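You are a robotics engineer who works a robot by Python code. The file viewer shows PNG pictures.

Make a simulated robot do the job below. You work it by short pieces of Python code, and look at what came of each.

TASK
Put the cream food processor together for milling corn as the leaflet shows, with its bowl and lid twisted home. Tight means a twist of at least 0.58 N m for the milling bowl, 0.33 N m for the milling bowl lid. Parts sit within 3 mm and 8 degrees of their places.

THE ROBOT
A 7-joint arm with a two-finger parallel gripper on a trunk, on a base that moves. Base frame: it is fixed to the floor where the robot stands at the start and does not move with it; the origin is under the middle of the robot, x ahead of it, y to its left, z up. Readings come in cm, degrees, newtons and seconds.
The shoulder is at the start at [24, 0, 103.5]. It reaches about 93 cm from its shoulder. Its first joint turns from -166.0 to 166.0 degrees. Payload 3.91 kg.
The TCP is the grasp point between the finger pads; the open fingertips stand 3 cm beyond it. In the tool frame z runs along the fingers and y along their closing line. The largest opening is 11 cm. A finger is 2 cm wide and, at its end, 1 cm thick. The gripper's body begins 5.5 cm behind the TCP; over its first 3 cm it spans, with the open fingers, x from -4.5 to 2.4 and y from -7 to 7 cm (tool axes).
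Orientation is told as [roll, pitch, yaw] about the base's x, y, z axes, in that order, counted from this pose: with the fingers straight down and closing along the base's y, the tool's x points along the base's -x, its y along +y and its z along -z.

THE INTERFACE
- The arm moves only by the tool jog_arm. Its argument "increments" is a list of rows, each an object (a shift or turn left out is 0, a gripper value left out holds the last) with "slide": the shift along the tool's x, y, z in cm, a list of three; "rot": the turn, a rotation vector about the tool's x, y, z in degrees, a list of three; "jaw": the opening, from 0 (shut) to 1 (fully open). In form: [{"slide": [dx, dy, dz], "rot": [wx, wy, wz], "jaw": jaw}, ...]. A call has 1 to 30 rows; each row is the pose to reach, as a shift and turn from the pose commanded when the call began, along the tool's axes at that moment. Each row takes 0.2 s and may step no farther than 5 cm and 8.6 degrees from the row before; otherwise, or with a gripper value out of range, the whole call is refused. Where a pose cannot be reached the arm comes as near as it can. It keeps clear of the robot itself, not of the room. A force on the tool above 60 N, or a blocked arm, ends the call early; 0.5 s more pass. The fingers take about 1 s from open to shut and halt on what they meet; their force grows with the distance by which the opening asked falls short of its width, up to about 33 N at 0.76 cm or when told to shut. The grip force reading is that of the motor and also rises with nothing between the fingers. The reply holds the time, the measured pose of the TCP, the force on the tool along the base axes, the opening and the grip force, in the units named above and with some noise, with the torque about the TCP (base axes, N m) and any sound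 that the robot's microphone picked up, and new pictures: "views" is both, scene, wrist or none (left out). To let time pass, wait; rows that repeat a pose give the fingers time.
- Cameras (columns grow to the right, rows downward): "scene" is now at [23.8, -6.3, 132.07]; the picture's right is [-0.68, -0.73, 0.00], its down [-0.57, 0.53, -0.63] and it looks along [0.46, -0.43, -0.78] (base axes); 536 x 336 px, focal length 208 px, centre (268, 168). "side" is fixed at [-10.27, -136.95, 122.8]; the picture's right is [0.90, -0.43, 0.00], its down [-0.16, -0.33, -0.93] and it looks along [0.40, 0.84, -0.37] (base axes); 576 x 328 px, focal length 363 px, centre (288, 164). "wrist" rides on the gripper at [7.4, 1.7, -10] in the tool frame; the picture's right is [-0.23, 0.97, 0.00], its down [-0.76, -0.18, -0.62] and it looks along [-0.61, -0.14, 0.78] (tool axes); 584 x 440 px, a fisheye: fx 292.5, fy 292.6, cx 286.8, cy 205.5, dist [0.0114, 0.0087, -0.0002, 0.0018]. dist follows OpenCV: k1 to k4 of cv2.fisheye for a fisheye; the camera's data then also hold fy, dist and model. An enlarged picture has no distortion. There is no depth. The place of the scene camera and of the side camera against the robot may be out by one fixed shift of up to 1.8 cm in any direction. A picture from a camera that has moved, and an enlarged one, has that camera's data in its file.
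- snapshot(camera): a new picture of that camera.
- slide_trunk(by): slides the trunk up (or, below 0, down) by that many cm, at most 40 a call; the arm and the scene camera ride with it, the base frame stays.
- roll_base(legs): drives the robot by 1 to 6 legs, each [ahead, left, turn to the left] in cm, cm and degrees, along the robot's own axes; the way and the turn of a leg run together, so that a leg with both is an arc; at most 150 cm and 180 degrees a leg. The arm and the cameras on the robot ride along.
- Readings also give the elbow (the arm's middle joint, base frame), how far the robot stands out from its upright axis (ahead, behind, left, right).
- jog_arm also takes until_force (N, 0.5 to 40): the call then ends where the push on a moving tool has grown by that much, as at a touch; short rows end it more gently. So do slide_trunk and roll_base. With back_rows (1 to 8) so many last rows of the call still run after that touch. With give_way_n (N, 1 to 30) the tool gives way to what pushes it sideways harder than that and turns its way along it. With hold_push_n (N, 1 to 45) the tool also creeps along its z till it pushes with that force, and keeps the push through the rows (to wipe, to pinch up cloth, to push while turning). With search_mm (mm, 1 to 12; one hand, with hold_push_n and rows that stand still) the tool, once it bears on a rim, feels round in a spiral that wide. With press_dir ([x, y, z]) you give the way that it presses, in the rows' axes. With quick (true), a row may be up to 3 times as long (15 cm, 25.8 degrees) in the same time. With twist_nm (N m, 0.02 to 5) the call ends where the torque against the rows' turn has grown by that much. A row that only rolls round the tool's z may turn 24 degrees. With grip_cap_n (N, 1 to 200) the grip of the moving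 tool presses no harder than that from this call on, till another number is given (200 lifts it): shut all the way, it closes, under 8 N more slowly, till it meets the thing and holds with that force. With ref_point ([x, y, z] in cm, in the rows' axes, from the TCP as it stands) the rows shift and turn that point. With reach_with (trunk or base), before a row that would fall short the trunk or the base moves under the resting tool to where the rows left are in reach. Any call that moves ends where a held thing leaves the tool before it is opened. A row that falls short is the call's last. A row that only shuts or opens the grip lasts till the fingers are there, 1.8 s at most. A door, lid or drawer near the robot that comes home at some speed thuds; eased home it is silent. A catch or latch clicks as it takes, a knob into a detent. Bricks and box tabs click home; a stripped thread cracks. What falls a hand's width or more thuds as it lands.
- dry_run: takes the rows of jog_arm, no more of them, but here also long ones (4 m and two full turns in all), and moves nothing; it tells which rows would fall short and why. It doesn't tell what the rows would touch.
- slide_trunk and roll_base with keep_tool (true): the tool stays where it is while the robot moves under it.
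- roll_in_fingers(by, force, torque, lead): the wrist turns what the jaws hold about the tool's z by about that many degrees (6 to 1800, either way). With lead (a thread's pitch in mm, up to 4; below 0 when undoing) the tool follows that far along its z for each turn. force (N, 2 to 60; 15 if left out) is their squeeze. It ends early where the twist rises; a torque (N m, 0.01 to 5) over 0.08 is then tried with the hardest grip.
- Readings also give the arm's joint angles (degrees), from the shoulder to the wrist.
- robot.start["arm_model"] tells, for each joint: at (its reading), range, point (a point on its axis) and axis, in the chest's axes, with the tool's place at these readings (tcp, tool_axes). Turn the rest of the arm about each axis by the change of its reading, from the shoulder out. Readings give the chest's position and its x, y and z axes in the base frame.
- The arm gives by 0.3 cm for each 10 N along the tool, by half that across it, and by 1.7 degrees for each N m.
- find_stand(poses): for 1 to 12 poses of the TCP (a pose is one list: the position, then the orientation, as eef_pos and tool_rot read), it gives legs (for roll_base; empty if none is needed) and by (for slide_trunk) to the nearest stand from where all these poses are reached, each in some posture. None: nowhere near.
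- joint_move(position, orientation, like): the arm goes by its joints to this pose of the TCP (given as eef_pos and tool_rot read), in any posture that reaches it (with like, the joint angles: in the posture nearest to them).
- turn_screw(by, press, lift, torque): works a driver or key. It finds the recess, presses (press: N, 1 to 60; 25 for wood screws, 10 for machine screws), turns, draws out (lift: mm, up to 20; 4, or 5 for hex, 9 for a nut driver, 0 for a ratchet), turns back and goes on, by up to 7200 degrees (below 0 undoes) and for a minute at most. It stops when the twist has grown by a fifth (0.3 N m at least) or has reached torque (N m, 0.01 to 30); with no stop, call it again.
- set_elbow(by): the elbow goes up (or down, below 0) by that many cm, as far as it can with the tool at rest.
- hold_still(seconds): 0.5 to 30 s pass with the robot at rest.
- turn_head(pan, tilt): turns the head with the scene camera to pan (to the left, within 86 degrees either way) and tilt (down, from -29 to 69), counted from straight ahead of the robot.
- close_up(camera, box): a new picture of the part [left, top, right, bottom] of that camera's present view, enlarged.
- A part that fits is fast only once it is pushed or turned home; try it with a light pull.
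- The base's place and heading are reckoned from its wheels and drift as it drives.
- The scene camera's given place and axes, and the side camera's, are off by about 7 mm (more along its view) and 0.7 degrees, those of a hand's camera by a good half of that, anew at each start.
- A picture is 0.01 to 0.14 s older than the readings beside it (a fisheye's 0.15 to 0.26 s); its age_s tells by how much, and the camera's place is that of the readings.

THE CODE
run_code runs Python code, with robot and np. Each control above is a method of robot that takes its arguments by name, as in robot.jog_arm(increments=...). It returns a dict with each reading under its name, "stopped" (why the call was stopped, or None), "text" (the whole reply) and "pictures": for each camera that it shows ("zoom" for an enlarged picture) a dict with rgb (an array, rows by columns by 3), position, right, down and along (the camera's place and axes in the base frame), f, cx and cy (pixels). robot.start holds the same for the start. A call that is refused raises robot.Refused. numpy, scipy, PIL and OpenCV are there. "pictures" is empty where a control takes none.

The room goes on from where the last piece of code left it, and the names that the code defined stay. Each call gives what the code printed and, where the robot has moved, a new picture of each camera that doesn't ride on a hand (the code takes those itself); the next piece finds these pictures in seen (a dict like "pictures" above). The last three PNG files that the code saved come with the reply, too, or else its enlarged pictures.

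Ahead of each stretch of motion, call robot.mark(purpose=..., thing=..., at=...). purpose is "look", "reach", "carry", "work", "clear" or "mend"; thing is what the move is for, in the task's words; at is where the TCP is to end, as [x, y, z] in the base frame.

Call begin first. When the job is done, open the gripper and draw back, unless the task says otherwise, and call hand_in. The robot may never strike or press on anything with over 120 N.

Request:
begin()

```text
The code runs in /workdir/runs/start0.
time: 0.0
eef_pos: [14.79, -45.7, 109.56]
tool_rot: [0.0, -0.1, 0.0]
ft_force: [-0.4, 0.0, 0.4]
moment: [-0.03, -0.01, 0.02]
opening: 11.01
grip_force: 0.1
joint angles: [47.8, 114.3, 71.2, 95.2, 63.1, 104.8, 29.4]
elbow: [43.21, -26.51, 119.19]
trunk travel left (down, up): [-55.0, 13.2]
robot x, y, heading: [0.54, 0.33, 0.1]
stands out: [49.8, 34.0, 34.0, 52.8]
chest position: [14.04, 0.07, 103.46]
chest axes: [[1.0, 0.0, 0.0], [0.0, 1.0, 0.0], [0.0, 0.0, 1.0]]
head pan, tilt: [-42.8, 50.8]
at 0 s; pictures: scene, side
```

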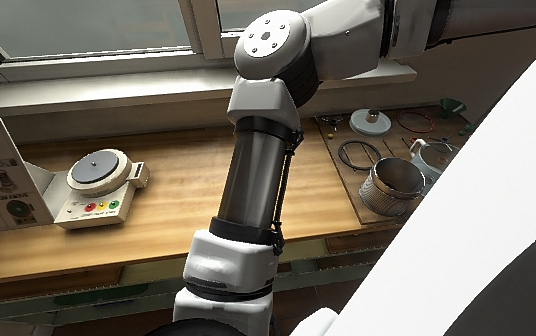

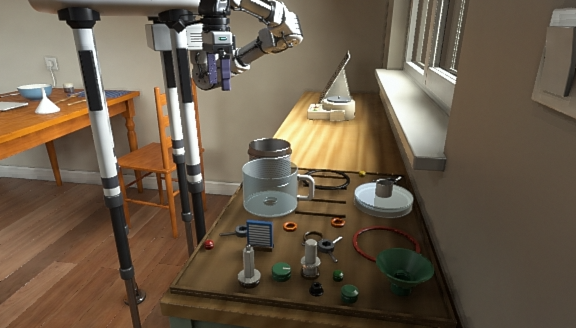

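```python
from PIL import Image
import json
print(robot.start.keys())
print(robot.start['arm_model'])
def save(p,name,scale=1):
    im=Image.fromarray(p['rgb'])
    if scale!=1: im=im.resize((int(im.width*scale),int(im.height*scale)),Image.LANCZOS)
    im.save(name)
def cam(p): return {k:(np.round(v,4).tolist() if k!='rgb' and not isinstance(v,str) else v) for k,v in p.items() if k!='rgb'}
for k,p in robot.start['pictures'].items(): print(k,cam(p))
r=robot.close_up(camera='side',box=[190,130,450,320]); print(r['text']); save(r['pictures']['zoom'],'a.png'); print(cam(r['pictures']['zoom']))
r=robot.close_up(camera='scene',box=[0,110,170,240]); save(r['pictures']['zoom'],'b.png')
r=robot.close_up(camera='scene',box=[310,90,490,230]); save(r['pictures']['zoom'],'c.png')
```

```text
dict_keys(['stopped', 'text', 'time', 'eef_pos', 'tool_rot', 'ft_force', 'moment', 'opening', 'grip_force', 'joint angles', 'elbow', 'trunk travel left (down, up)', 'robot x, y, heading', 'stands out', 'chest position', 'chest axes', 'head pan, tilt', 'pictures', 'arm_model'])
{'at': [47.79, 114.32, 71.17, 95.21, 63.1, 104.79, 29.37], 'range': [[-164.0, 164.0], [-66.0, 124.0], [-147.0, 147.0], [2.0, 147.0], [-164.0, 164.0], [-115.0, 115.0], [-172.0, 172.0]], 'point': [[10.0, 0.0, 10.0], [10.0, 0.0, 0.0], [16.61, -7.29, 4.45], [29.25, -26.2, 15.86], [21.44, -34.2, 20.35], [0.81, -45.8, 26.6], [0.81, -45.8, 19.6]], 'axis': [[0.0, 0.0, -1.0], [-0.7407, -0.6718, 0.0], [0.6122, -0.675, 0.4119], [0.0228, -0.5056, -0.8625], [-0.8427, -0.4739, 0.2555], [0.49, -0.8717, -0.0005], [-0.0004, 0.0004, -1.0]], 'slides': [False, False, False, False, False, False, False], 'tcp': [0.8, -45.79, 6.1], 'tool_axes': [[-1.0, 0.0004, 0.0004], [0.0004, 1.0, 0.0004], [-0.0004, 0.0004, -1.0]]}
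scene {'position': [23.8, -6.3, 132.07], 'right': [-0.68, -0.7332, 0.0], 'down': [-0.5683, 0.5271, -0.6318], 'along': [0.4632, -0.4296, -0.7752], 'f': 208.5, 'cx': 268.0, 'cy': 168.0, 'age_s': 0.115}
wrist {'position': [7.47, -43.95, 119.72], 'right': [0.2277, 0.9738, 0.0004], 'down': [0.7619, -0.1784, 0.6226], 'along': [0.6064, -0.1415, -0.7825], 'f': 292.5, 'cx': 286.8, 'cy': 205.5, 'fy': 292.6, 'dist': [0.0114, 0.0087, -0.0002, 0.0018], 'model': 'fisheye', 'age_s': 0.205}
side {'position': [-10.27, -136.95, 122.8], 'right': [0.9025, -0.4307, 0.0], 'down': [-0.1574, -0.3299, -0.9308], 'along': [0.4009, 0.84, -0.3655], 'f': 363.2, 'cx': 288.0, 'cy': 164.0, 'age_s': 0.092}
1.73 times; it has an f, cx and cy of its own
{'position': [-10.27, -136.95, 122.8], 'right': [0.9025, -0.4307, 0.0], 'down': [-0.1574, -0.3299, -0.9308], 'along': [0.4009, 0.84, -0.3655], 'f': 627.0, 'cx': 232.8, 'cy': 58.7, 'age_s': 0.092}
at 0 s; pictures: a.png, b.png, c.png
```

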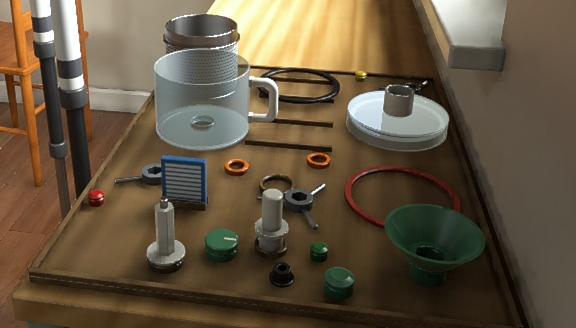

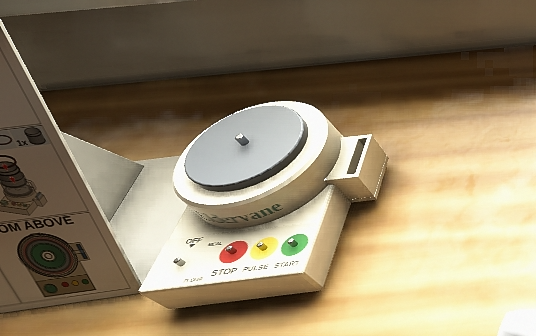

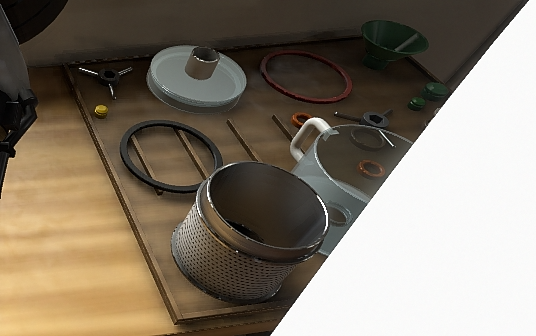

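```python
robot.mark(purpose='look',thing='leaflet',at=[14.8,-45.7,109.6])
r=robot.turn_head(pan=8,tilt=42); print(r['text'])
p=r['pictures']['scene']; save(p,'a.png',2); print(cam(p))
```

```text
time: 1.6
eef_pos: [14.79, -45.7, 109.56]
tool_rot: [0.0, -0.1, 0.0]
ft_force: [-0.5, -1.7, 0.4]
moment: [-0.02, 0.0, -0.01]
opening: 11.01
grip_force: 0.0
joint angles: [47.8, 114.3, 71.2, 95.2, 63.1, 104.8, 29.4]
elbow: [43.21, -26.51, 119.19]
trunk travel left (down, up): [-55.0, 13.2]
robot x, y, heading: [0.54, 0.33, 0.1]
stands out: [49.8, 34.0, 34.0, 52.8]
chest position: [14.04, 0.07, 103.46]
chest axes: [[1.0, 0.0, 0.0], [0.0, 1.0, 0.0], [0.0, 0.0, 1.0]]
head pan, tilt: [8.0, 42.0]
{'position': [27.21, 1.43, 133.59], 'right': [0.1386, -0.9904, 0.0], 'down': [-0.6623, -0.0927, -0.7435], 'along': [0.7364, 0.103, -0.6687], 'f': 208.5, 'cx': 268.0, 'cy': 168.0, 'age_s': 0.101}
at 2 s; pictures: scene, side, a.png
```

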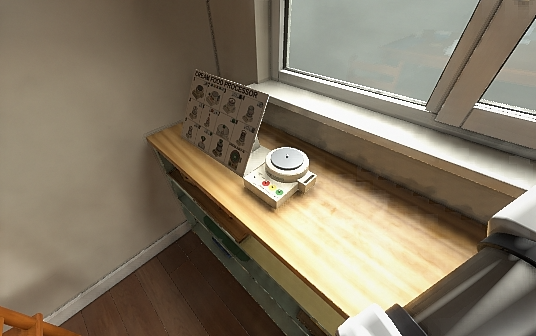

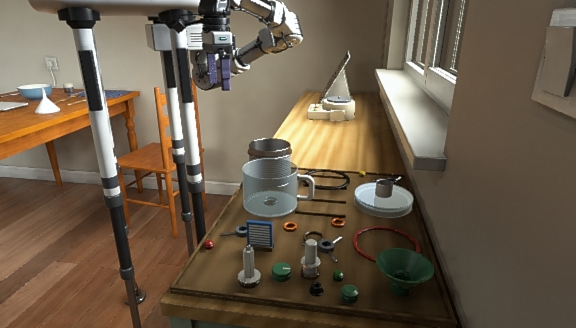

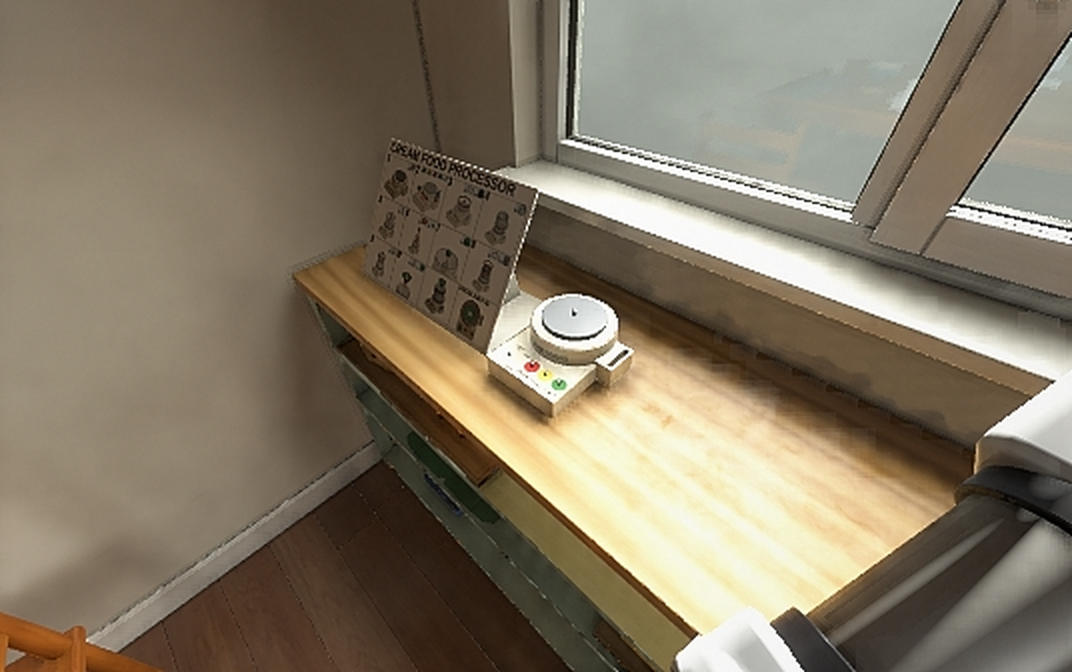

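```python
r=robot.close_up(camera='scene',box=[175,62,275,182]); print(r['text']); z0=r['pictures']['zoom']; print(z0['rgb'].shape); save(z0,'a.png',2.5)
r=robot.close_up(camera='scene',box=[182,68,272,124]); print(r['text']); z1=r['pictures']['zoom']; save(z1,'b.png',2)
r=robot.close_up(camera='scene',box=[175,115,265,175]); print(r['text']); z2=r['pictures']['zoom']; save(z2,'c.png',2)
```

```text
2.80 times; it has an f, cx and cy of its own
(336, 536, 3)
5.96 times; it has an f, cx and cy of its own
5.60 times; it has an f, cx and cy of its own
at 2 s; pictures: a.png, b.png, c.png
```

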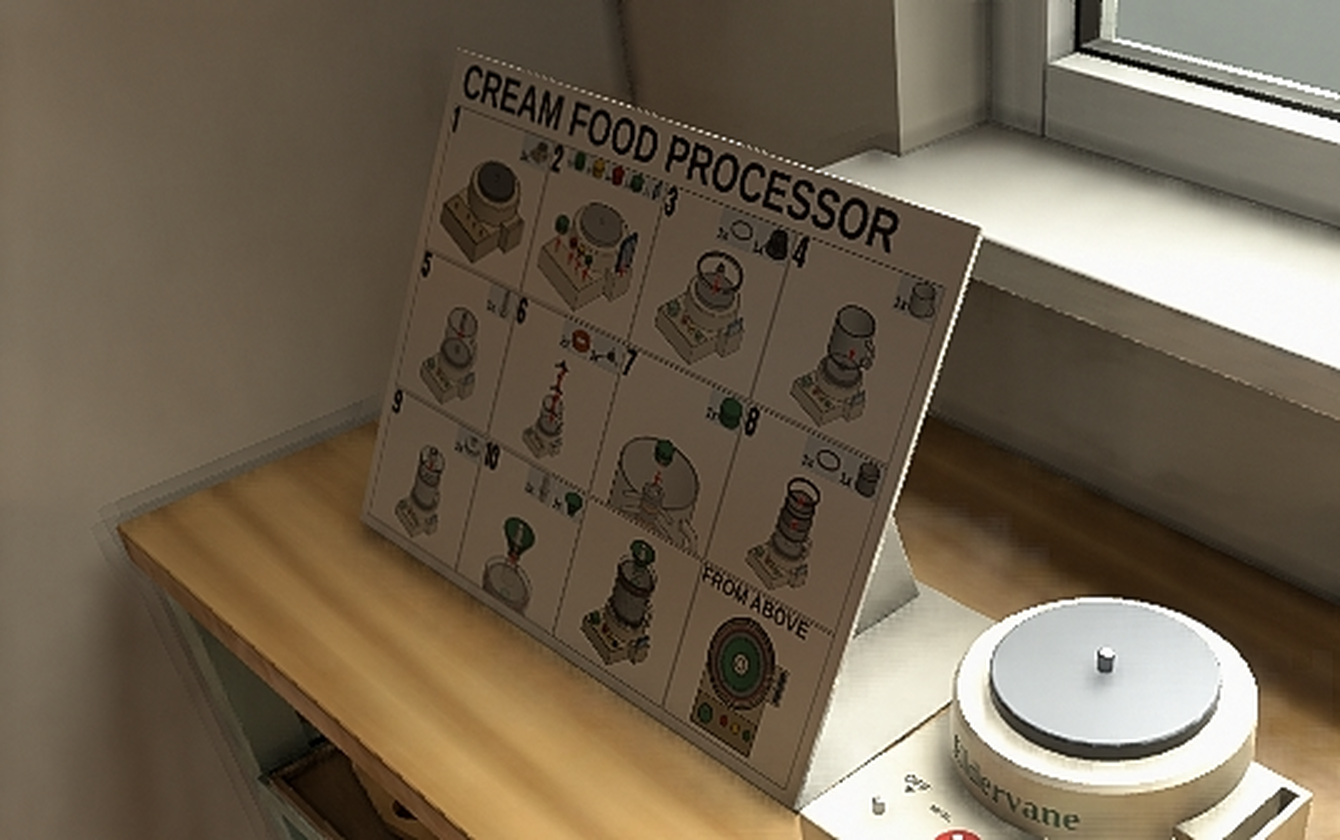

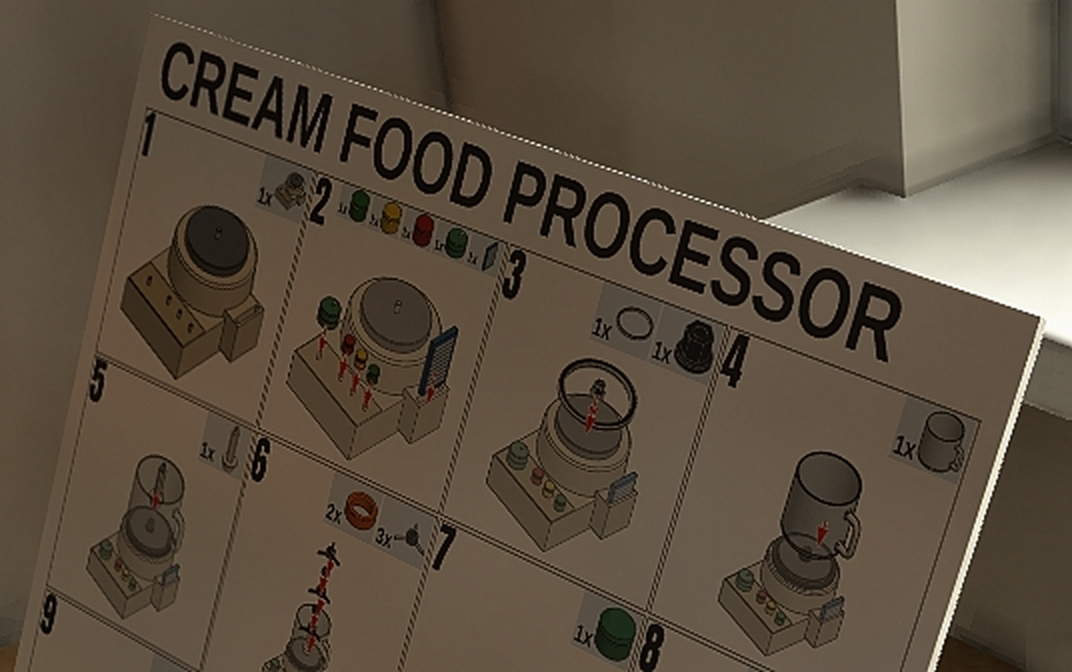

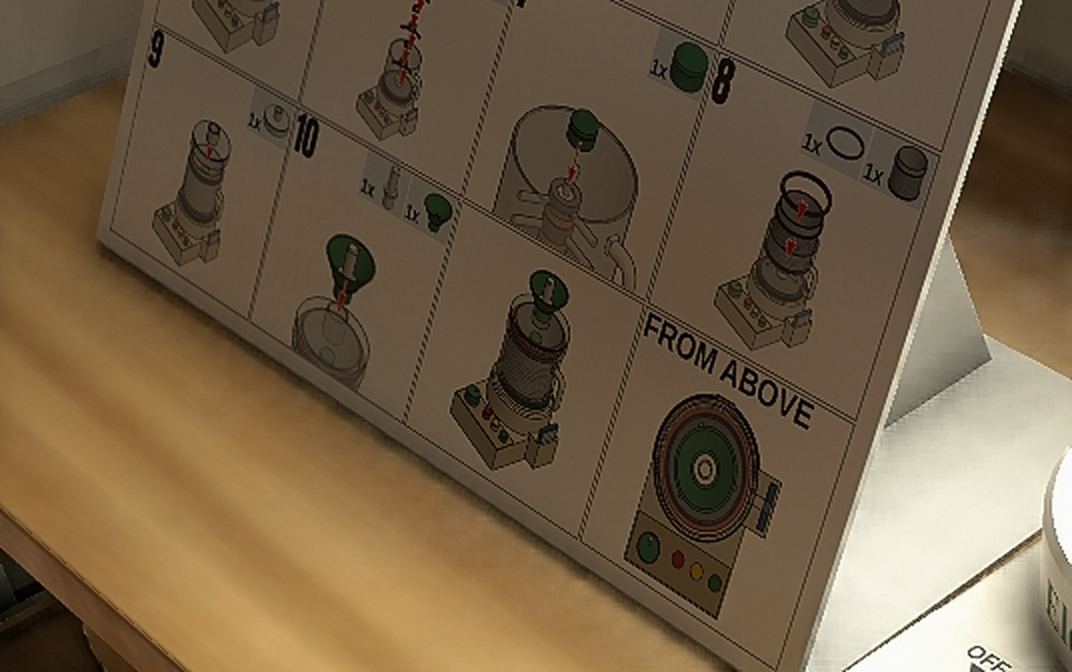

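```python
import cv2
from scipy.spatial.transform import Rotation as Rot
np.set_printoptions(precision=3,suppress=True,linewidth=160)
def ray(p,u,v):
    R=np.array([p['right'],p['down'],p['along']],float)
    x=(u-p['cx'])/p['f']; y=(v-p['cy'])/p.get('fy',p['f'])
    if p.get('model')=='fisheye':
        td=np.hypot(x,y); th=td; k=p['dist']
        for _ in range(10):
            th=td/(1+k[0]*th**2+k[1]*th**4+k[2]*th**6+k[3]*th**8)
        s=np.sin(th)/max(td,1e-9)
        d=np.array([x*s,y*s,np.cos(th)])
    else: d=np.array([x,y,1.])
    d=d@R
    return np.array(p['position'],float), d/np.linalg.norm(d)
def proj(p,X):
    X=np.atleast_2d(np.array(X,float))
    R=np.array([p['right'],p['down'],p['along']],float)
    c=(X-np.array(p['position']))@R.T
    if p.get('model')=='fisheye':
        r=np.hypot(c[:,0],c[:,1]); th=np.arctan2(r,c[:,2]); k=p['dist']
        td=th*(1+k[0]*th**2+k[1]*th**4+k[2]*th**6+k[3]*th**8)
        x=c[:,0]/np.maximum(r,1e-9)*td; y=c[:,1]/np.maximum(r,1e-9)*td
    else: x=c[:,0]/c[:,2]; y=c[:,1]/c[:,2]
    return np.stack([p['cx']+p['f']*x,p['cy']+p.get('fy',p['f'])*y],1)
def onz(p,u,v,z):
    o,d=ray(p,u,v); return o+d*(z-o[2])/d[2]
def tri(obs):
    A=np.zeros((3,3)); b=np.zeros(3); L=[]
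    for p,u,v in obs:
        o,d=ray(p,u,v); M=np.eye(3)-np.outer(d,d); A+=M; b+=M@o; L.append((o,M))
    X=np.linalg.solve(A,b)
    return X,[round(float(np.linalg.norm(M@(X-o))),2) for o,M in L]
def zoom(camera,box,n=1):
    ps=[robot.close_up(camera=camera,box=[int(b) for b in box])['pictures']['zoom'] for _ in range(n)]
    p=dict(ps[0]); p['rgb']=np.mean([q['rgb'].astype(float) for q in ps],0).astype(np.uint8); return p
def gam(a,g=0.6): return (255*(a/255.)**g).astype(np.uint8)
# rectify leaflet
S=seen['scene']
za=zoom('scene',[183,68,272,124],4); zb=zoom('scene',[178,98,267,154],4); zc=zoom('scene',[175,124,264,180],4)
def z2full(z,u,v,full): 
    o,d=ray(z,u,v); return o+d*100
cor=[(457/2.5,48/2.5),(982/2.5,230/2.5),(800/2.5,806/2.5),(360/2.5,520/2.5)]
C3=[z2full(z0,u,v,None) for u,v in cor]
W,H=1600,1250
out=np.zeros((H,W,3),np.uint8)
for z in (za,zc,zb):
    Hm=cv2.getPerspectiveTransform(proj(z,C3).astype(np.float32),np.float32([[0,0],[W,0],[W,H],[0,H]]))
    w=cv2.warpPerspective(z['rgb'],Hm,(W,H),flags=cv2.INTER_CUBIC); m=cv2.warpPerspective(np.ones(z['rgb'].shape[:2],np.uint8),Hm,(W,H))
    m=cv2.erode(m,np.ones((9,9)))>0
    out[m]=w[m]
o=np.clip(out.astype(float)/np.array([100,82,68])*235,0,255).astype(np.uint8)
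Image.fromarray(o).save('a.png')
s1=zoom('side',[196,215,292,300],3); save(s1,'b.png',2)
s2=zoom('side',[265,215,375,310],3); save(s2,'c.png',2)
```

```text
at 2 s; pictures: a.png, b.png, c.png
```

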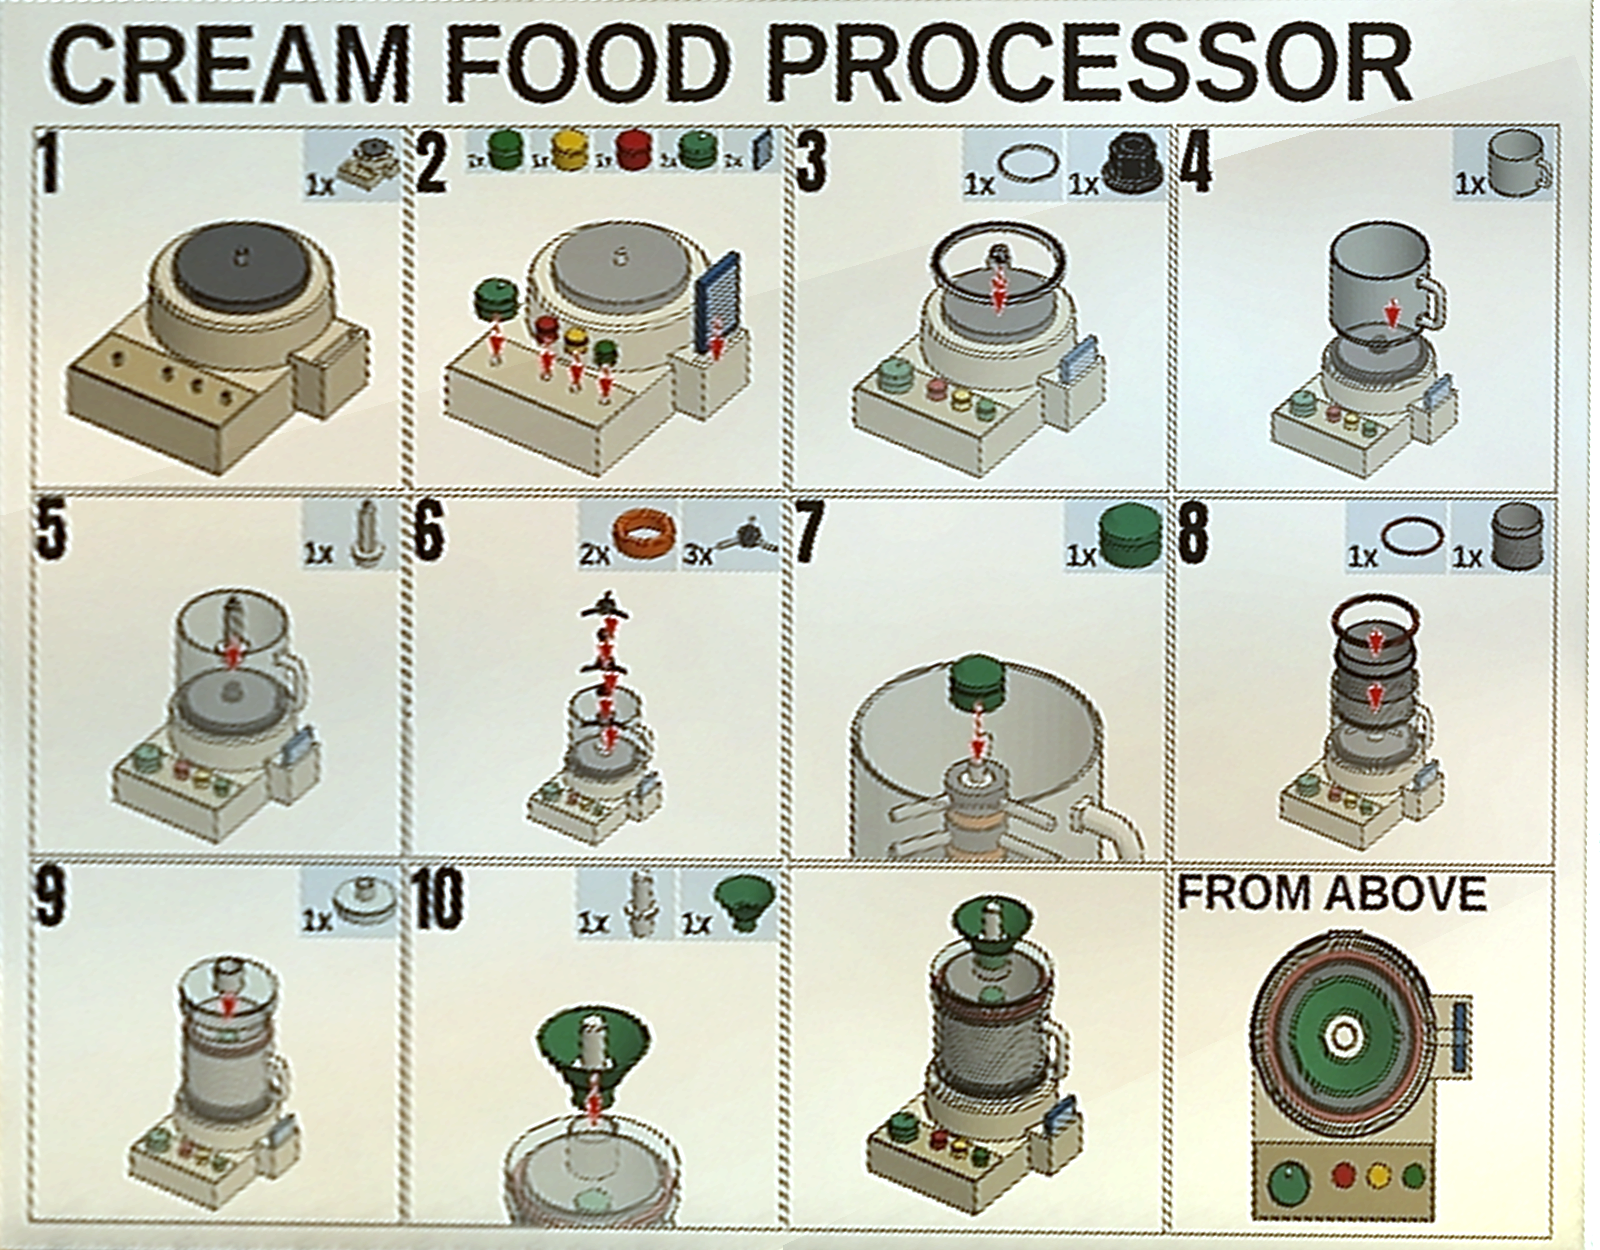

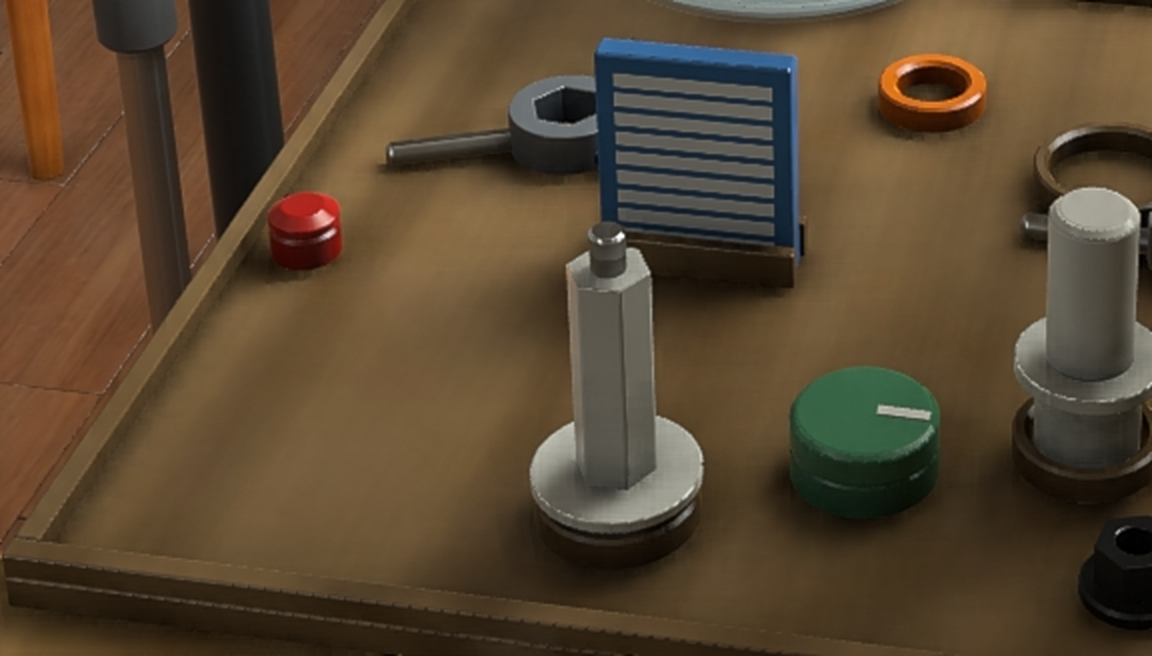

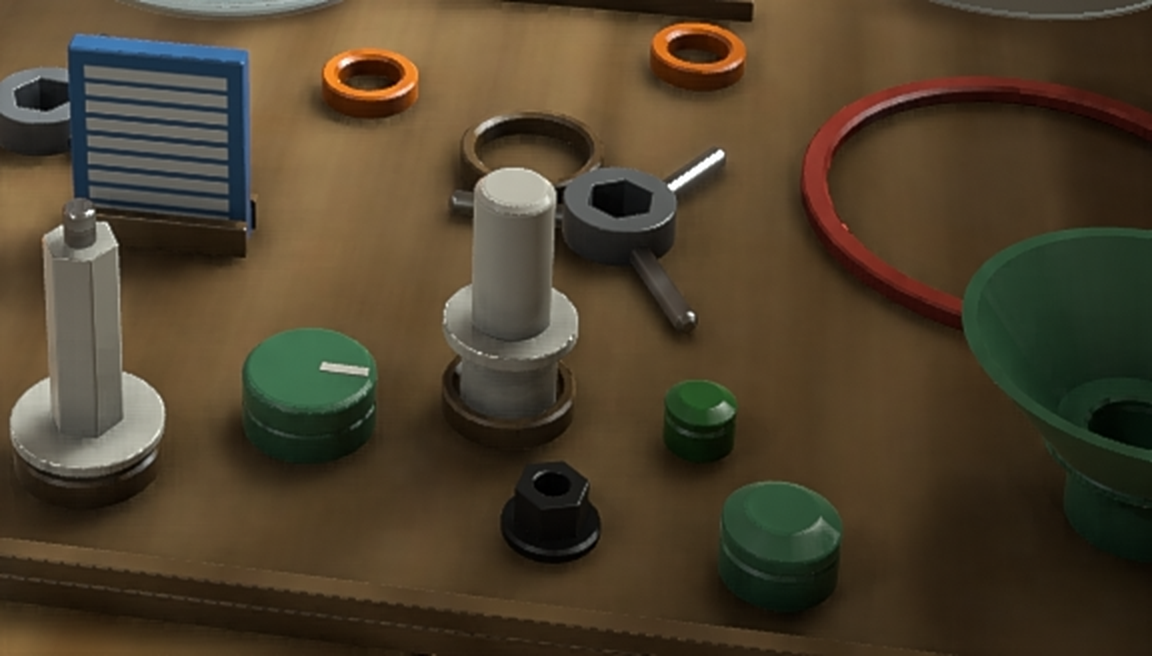

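```python
s3=zoom('side',[235,132,355,222],3); save(s3,'a.png',2)
s4=zoom('side',[330,160,440,225],3); save(s4,'b.png',2)
s5=zoom('scene',[235,142,325,212],3); save(s5,'c.png',2)
```

```text
at 2 s; pictures: a.png, b.png, c.png
```

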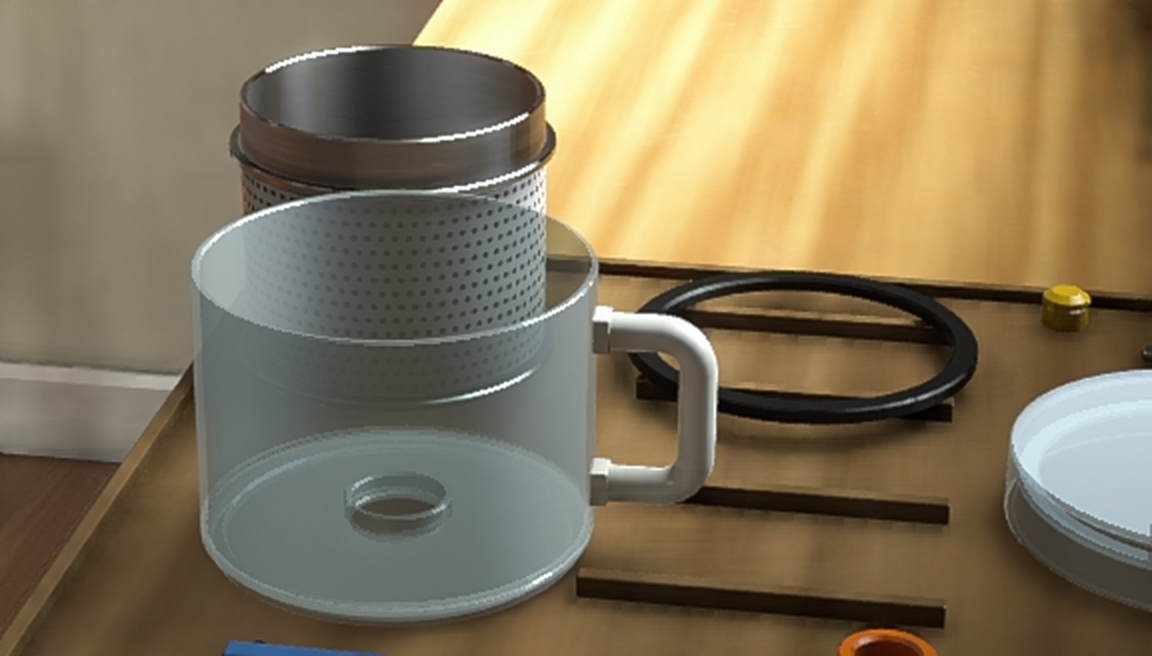

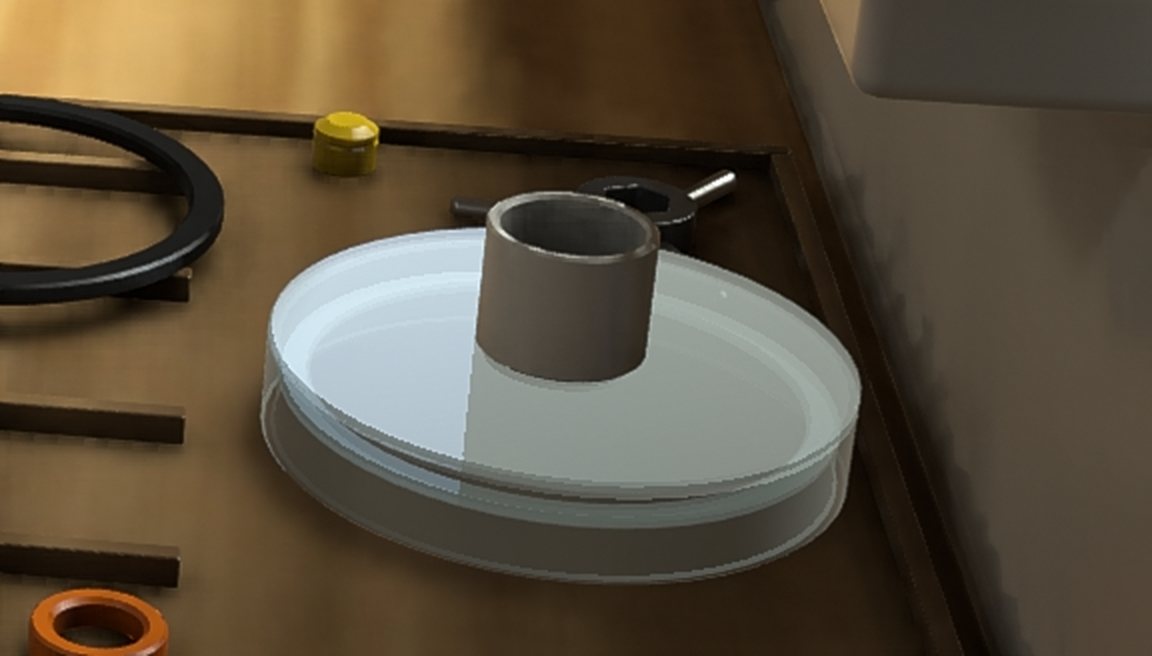

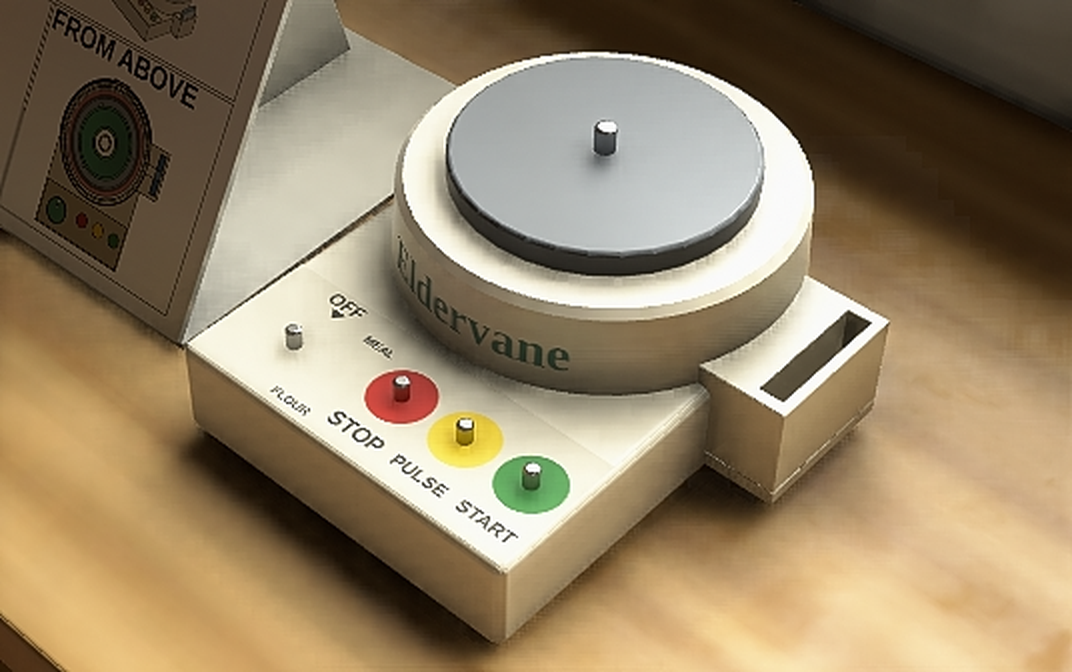

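```python
s6=zoom('side',[345,220,450,305],3); save(s6,'a.png',2)
s7=zoom('side',[285,80,381,135],3); save(s7,'b.png',2)
w0=robot.snapshot(camera='wrist')['pictures']['wrist']; save(w0,'c.png',2)
```

```text
at 2 s; pictures: a.png, b.png, c.png
```

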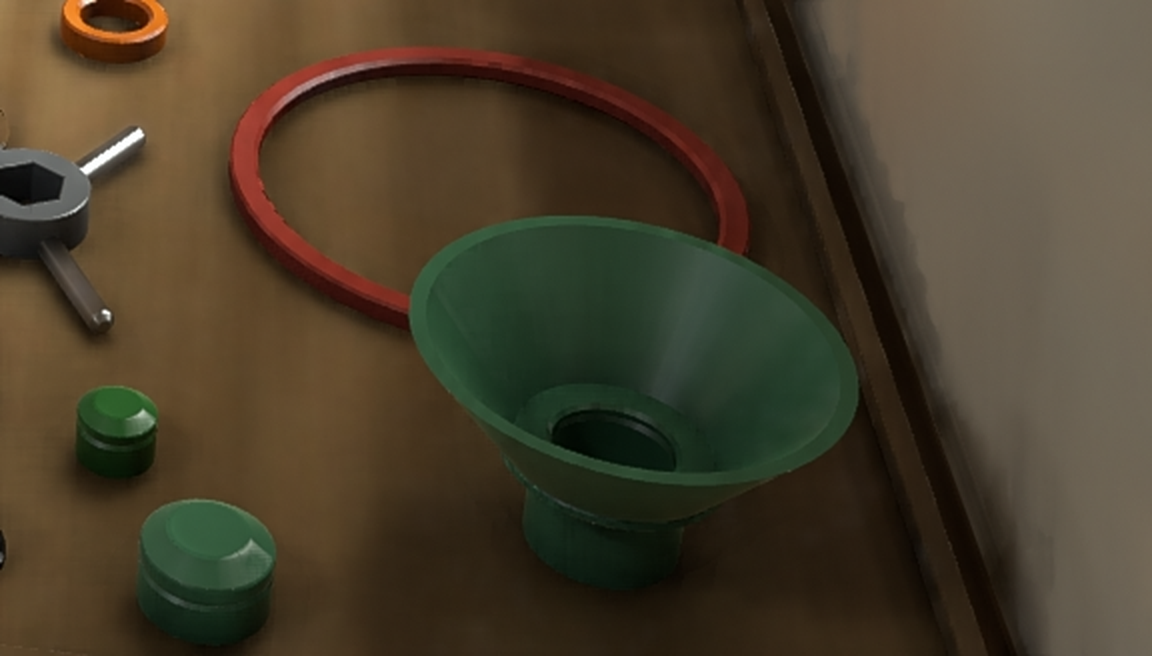

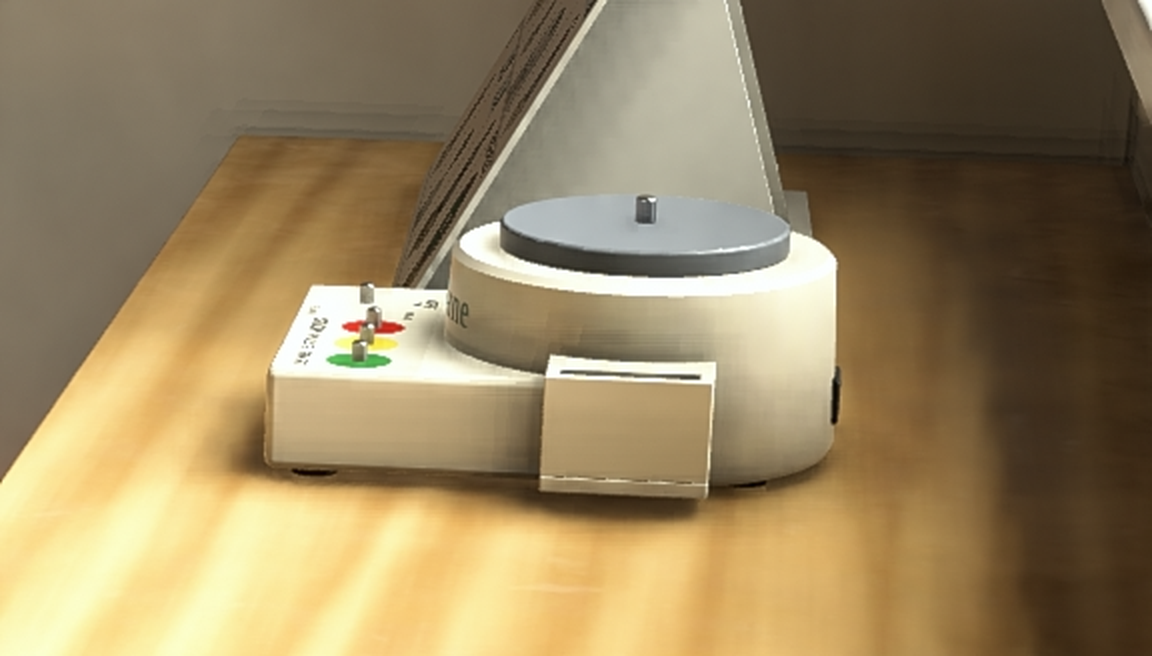

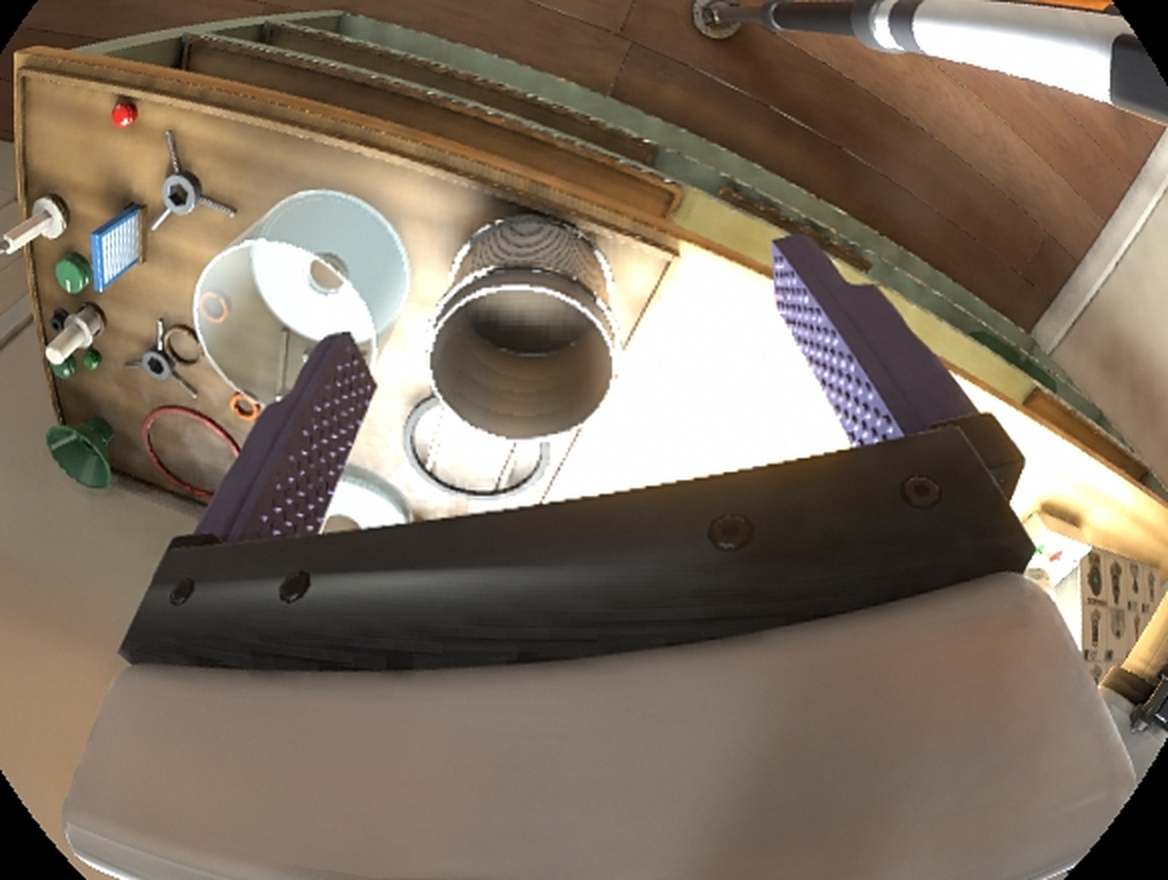

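```python
def T2(*obs): return tri([(p,u/2,v/2) for p,u,v in obs])
for n,a,b in [('shaft',(605,125),(646,197)),('green',(533,470),(360,343)),('yellow',(466,424),(367,326)),('red',(402,381),(374,309)),('dial',(293,328),(367,285)),('corner top',(506,572),(272,374)),('corner bot',(503,643),(270,466)),('fbox fr top',(785,414),(546,377)),('fbox bk top',(889,322),(714,384)),('fbox bot',(773,503),(540,491))]:
    print(n,*T2((s5,*a),(s7,*b)))
print()
print('red btn',*T2((s1,305,203),(w0,123,112)))
print('spindle top',*T2((s1,607,230),(w0,2,245)))
print('dial',*T2((s1,864,412),(w0,70,273)))
print('beater1',*T2((s1,565,103),(w0,178,195)))
print('beater2',*T2((s2,620,198),(w0,155,363)))
print('spacer1',*T2((s2,370,70),(w0,213,307)))
print('spacer2',*T2((s2,698,45),(w0,244,407)))
print('green btn',*T2((s2,700,395),(w0,91,359)))
print('pusher top',*T2((s2,515,188),(w0,56,354)))
print('bowl hole',*T2((s3,398,495),(w0,328,272)))
print('sieve top',*T2((s3,393,93),(w0,521,360)))
S0=robot.start['pictures']['scene']
print('yellow',*tri([(s4,347/2,125/2),(S0,310+101/2.4*0.8+0*0,90+109/2.4)]))
for n,u,v in [('tray near left',10,545)]: print(n,onz(s1,u/2,v/2,76))
```

```text
shaft [81.952  2.607 90.712] [0.19, 0.19]
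green [70.121  3.744 85.955] [0.24, 0.24]
yellow [71.769  6.098 85.979] [0.23, 0.23]
red [73.396  8.436 86.013] [0.24, 0.24]
dial [75.39  12.498 85.995] [0.24, 0.24]
corner top [66.624  4.209 85.039] [0.22, 0.22]
corner bot [66.603  4.2   81.495] [0.22, 0.22]
fbox fr top [73.536 -4.151 86.017] [0.16, 0.16]
fbox bk top [78.48  -7.679 85.975] [0.2, 0.2]
fbox bot [73.412 -4.261 81.774] [0.17, 0.17]

red btn [  1.961 -75.755  82.848] [0.13, 0.13]
spindle top [  5.665 -88.455  88.692] [0.06, 0.06]
dial [ 11.087 -89.577  82.984] [0.03, 0.03]
beater1 [  9.53  -74.095  82.914] [0.23, 0.23]
beater2 [ 22.176 -86.163  82.719] [0.03, 0.03]
spacer1 [ 19.154 -76.542  82.481] [0.08, 0.08]
spacer2 [ 29.098 -79.541  82.415] [0.03, 0.03]
green btn [ 19.536 -94.314  82.616] [0.07, 0.07]
pusher top [ 16.015 -91.149  87.858] [0.06, 0.06]
bowl hole [ 19.462 -64.915  82.988] [0.02, 0.02]
sieve top [ 25.063 -51.152  91.81 ] [0.25, 0.25]
yellow [ 46.666 -62.876  83.767] [1.05, 1.05]
tray near left [ -6.359 -76.917  76.   ]
at 2 s; pictures: none, as the robot has not moved
```

```python
SD=seen['side']
a=onz(S,293/2,272/2,81); b=onz(S,697/2,635/2,81); print(a,b,np.degrees(np.arctan2(*(a-b)[1::-1])))
for u,v in [(161,303),(301,92),(383,94),(455,320)]: print(onz(SD,u,v,81))
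print('tray',[onz(s1,10/2,545/2,82), onz(s4,785/2,150/2,82), onz(w0,678/2,252/2,82),onz(w0,18/2,68/2,82)])
print('funnel',onz(s6,603/2,545/2,81.4),'cap',onz(s6,207/2,528/2,83.4),'red ring',onz(s6,487/2,190/2,81.8),'lid',onz(s4,556/2,450/2,81.4),'yellow',onz(s4,347/2,125/2,82.8),'beater3',onz(s4,637/2,197/2,82.8),'black ring',onz(s3,803/2,340/2,82.8),'coupling',onz(s2,552/2,483/2,82.9))
print('sill',onz(s4,860/2,95/2,88),onz(s4,860/2,95/2,92))
z=zoom('side',[0,0,330,328]); save(z,'a.png',2)
for u,v in [(135,298),(195,240)]: print('foot',onz(SD,u,v,0))
```

```text
[99.021 67.275 81.   ] [ 40.995 -13.704  81.   ] 54.37651331117092
[ -8.817 -86.89   81.   ]
[96.991 68.604 81.   ]
[139.607  40.695  81.   ]
[  30.6   -109.626   81.   ]
tray [array([ -6.861, -84.614,  82.   ]), array([ 61.17 , -65.322,  82.   ]), array([ 24.566, -40.46 ,  82.   ]), array([ -6.476, -85.194,  82.   ])]
funnel [  27.337 -101.492   81.4  ] cap [ 18.53  -99.308  83.4  ] red ring [ 33.4   -90.327  81.8  ] lid [ 44.35 -76.07  81.4 ] yellow [ 49.882 -60.022  82.8  ] beater3 [ 53.91  -67.496  82.8  ] black ring [ 38.292 -59.396  82.8  ] coupling [ 14.502 -95.821  82.9  ]
sill [ 54.818 -73.96   88.   ] [ 47.337 -81.201  92.   ]
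foot [-16.741  18.902  -0.   ]
foot [19.73  56.203 -0.   ]
at 2 s; pictures: a.png
```

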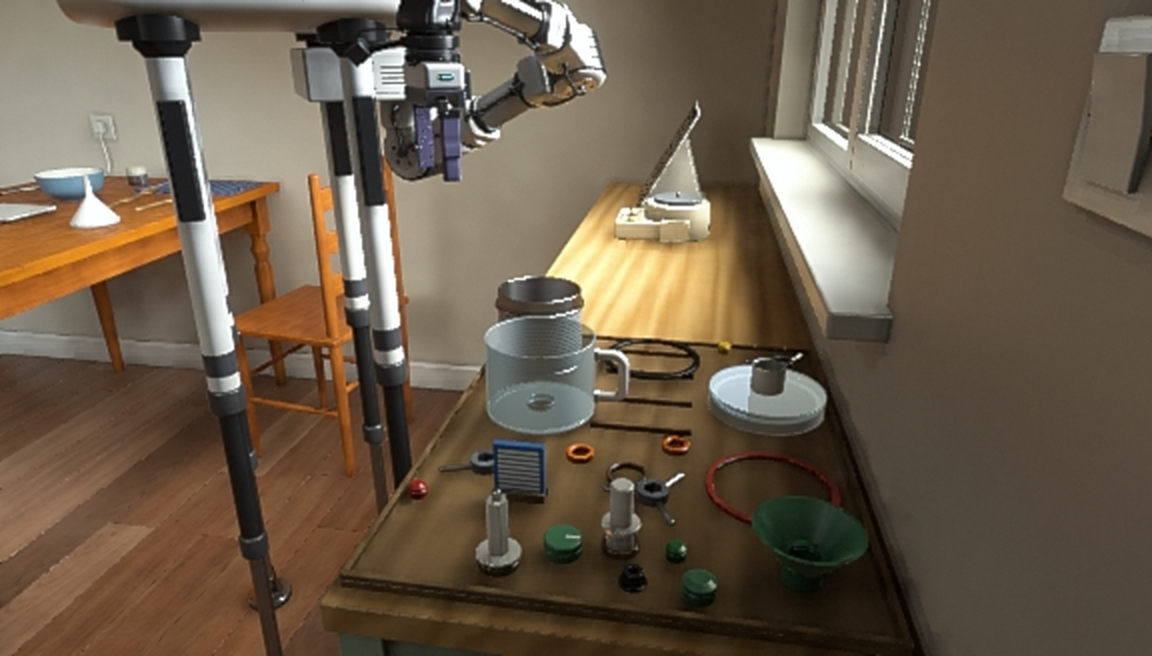

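```python
import time
ang=np.radians(55); E=np.array([np.cos(ang),np.sin(ang),0]); N=np.array([np.sin(ang),-np.cos(ang),0])
def ne(X): X=np.array(X,float); return np.array([X@N,X@E,X[2]])
def xy(n,e,z): return N*n+E*e+np.array([0,0,z])
for u,v in [(20,48),(300,100),(680,188),(1000,385)]: print('edge',ne(onz(w0,u/2,v/2,81)))
print('foot',onz(w0,717/2,17/2,1.5),onz(z,270/2,595/2,1.5))
print('sill corner',tri([(z,828/2,316/2),(S0,416,72)]))
for u,v in [(828,316),(750,140),(890,316)]:
    print([ne(onz(z,u/2,v/2,h)) for h in (92,94,96)])
for u,v in [(505,180),(1040,392)]: print([ne(onz(S,u/2,v/2,h)) for h in (92,94,96)])
P=lambda n,e,z,yaw: list(xy(n,e,z))+[0,0,yaw]
for poses in ([P(65.6,49.2,100,20),P(66.9,-70.1,84.5,-90)],[P(65.6,49.2,100,20),P(72.2,-70.7,84.5,-90),P(80.6,-67.4,86,-90)],[P(65.6,49.2,100,20),P(60.5,-67,84.5,-90)]):
    print(robot.find_stand(poses=poses)['text'])
```

```text
edge [ 42.191 -74.414  81.   ]
edge [ 41.982 -47.229  81.   ]
edge [ 39.273 -20.734  81.   ]
edge [41.311 17.439 81.   ]
foot [ 12.713 -17.329   1.5  ] [-16.636  17.355   1.5  ]
sill corner (array([ 40.23 , -88.175,  98.512]), [0.36, 0.36])
[array([ 86.657, -31.76 ,  92.   ]), array([ 85.584, -37.365,  94.   ]), array([ 84.511, -42.97 ,  96.   ])]
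[array([ 86.763, 141.683,  92.   ]), array([ 85.683, 124.816,  94.   ]), array([ 84.604, 107.949,  96.   ])]
[array([ 94.062, -30.523,  92.   ]), array([ 92.509, -36.208,  94.   ]), array([ 90.955, -41.893,  96.   ])]
[array([93.513, 94.694, 92.   ]), array([90.049, 90.947, 94.   ]), array([86.584, 87.2  , 96.   ])]
[array([91.94 , -6.974, 92.   ]), array([88.551, -5.832, 94.   ]), array([85.162, -4.69 , 96.   ])]
legs: None
by: None
legs: None
by: None
legs: None
by: None
at 2 s; pictures: scene, side
```

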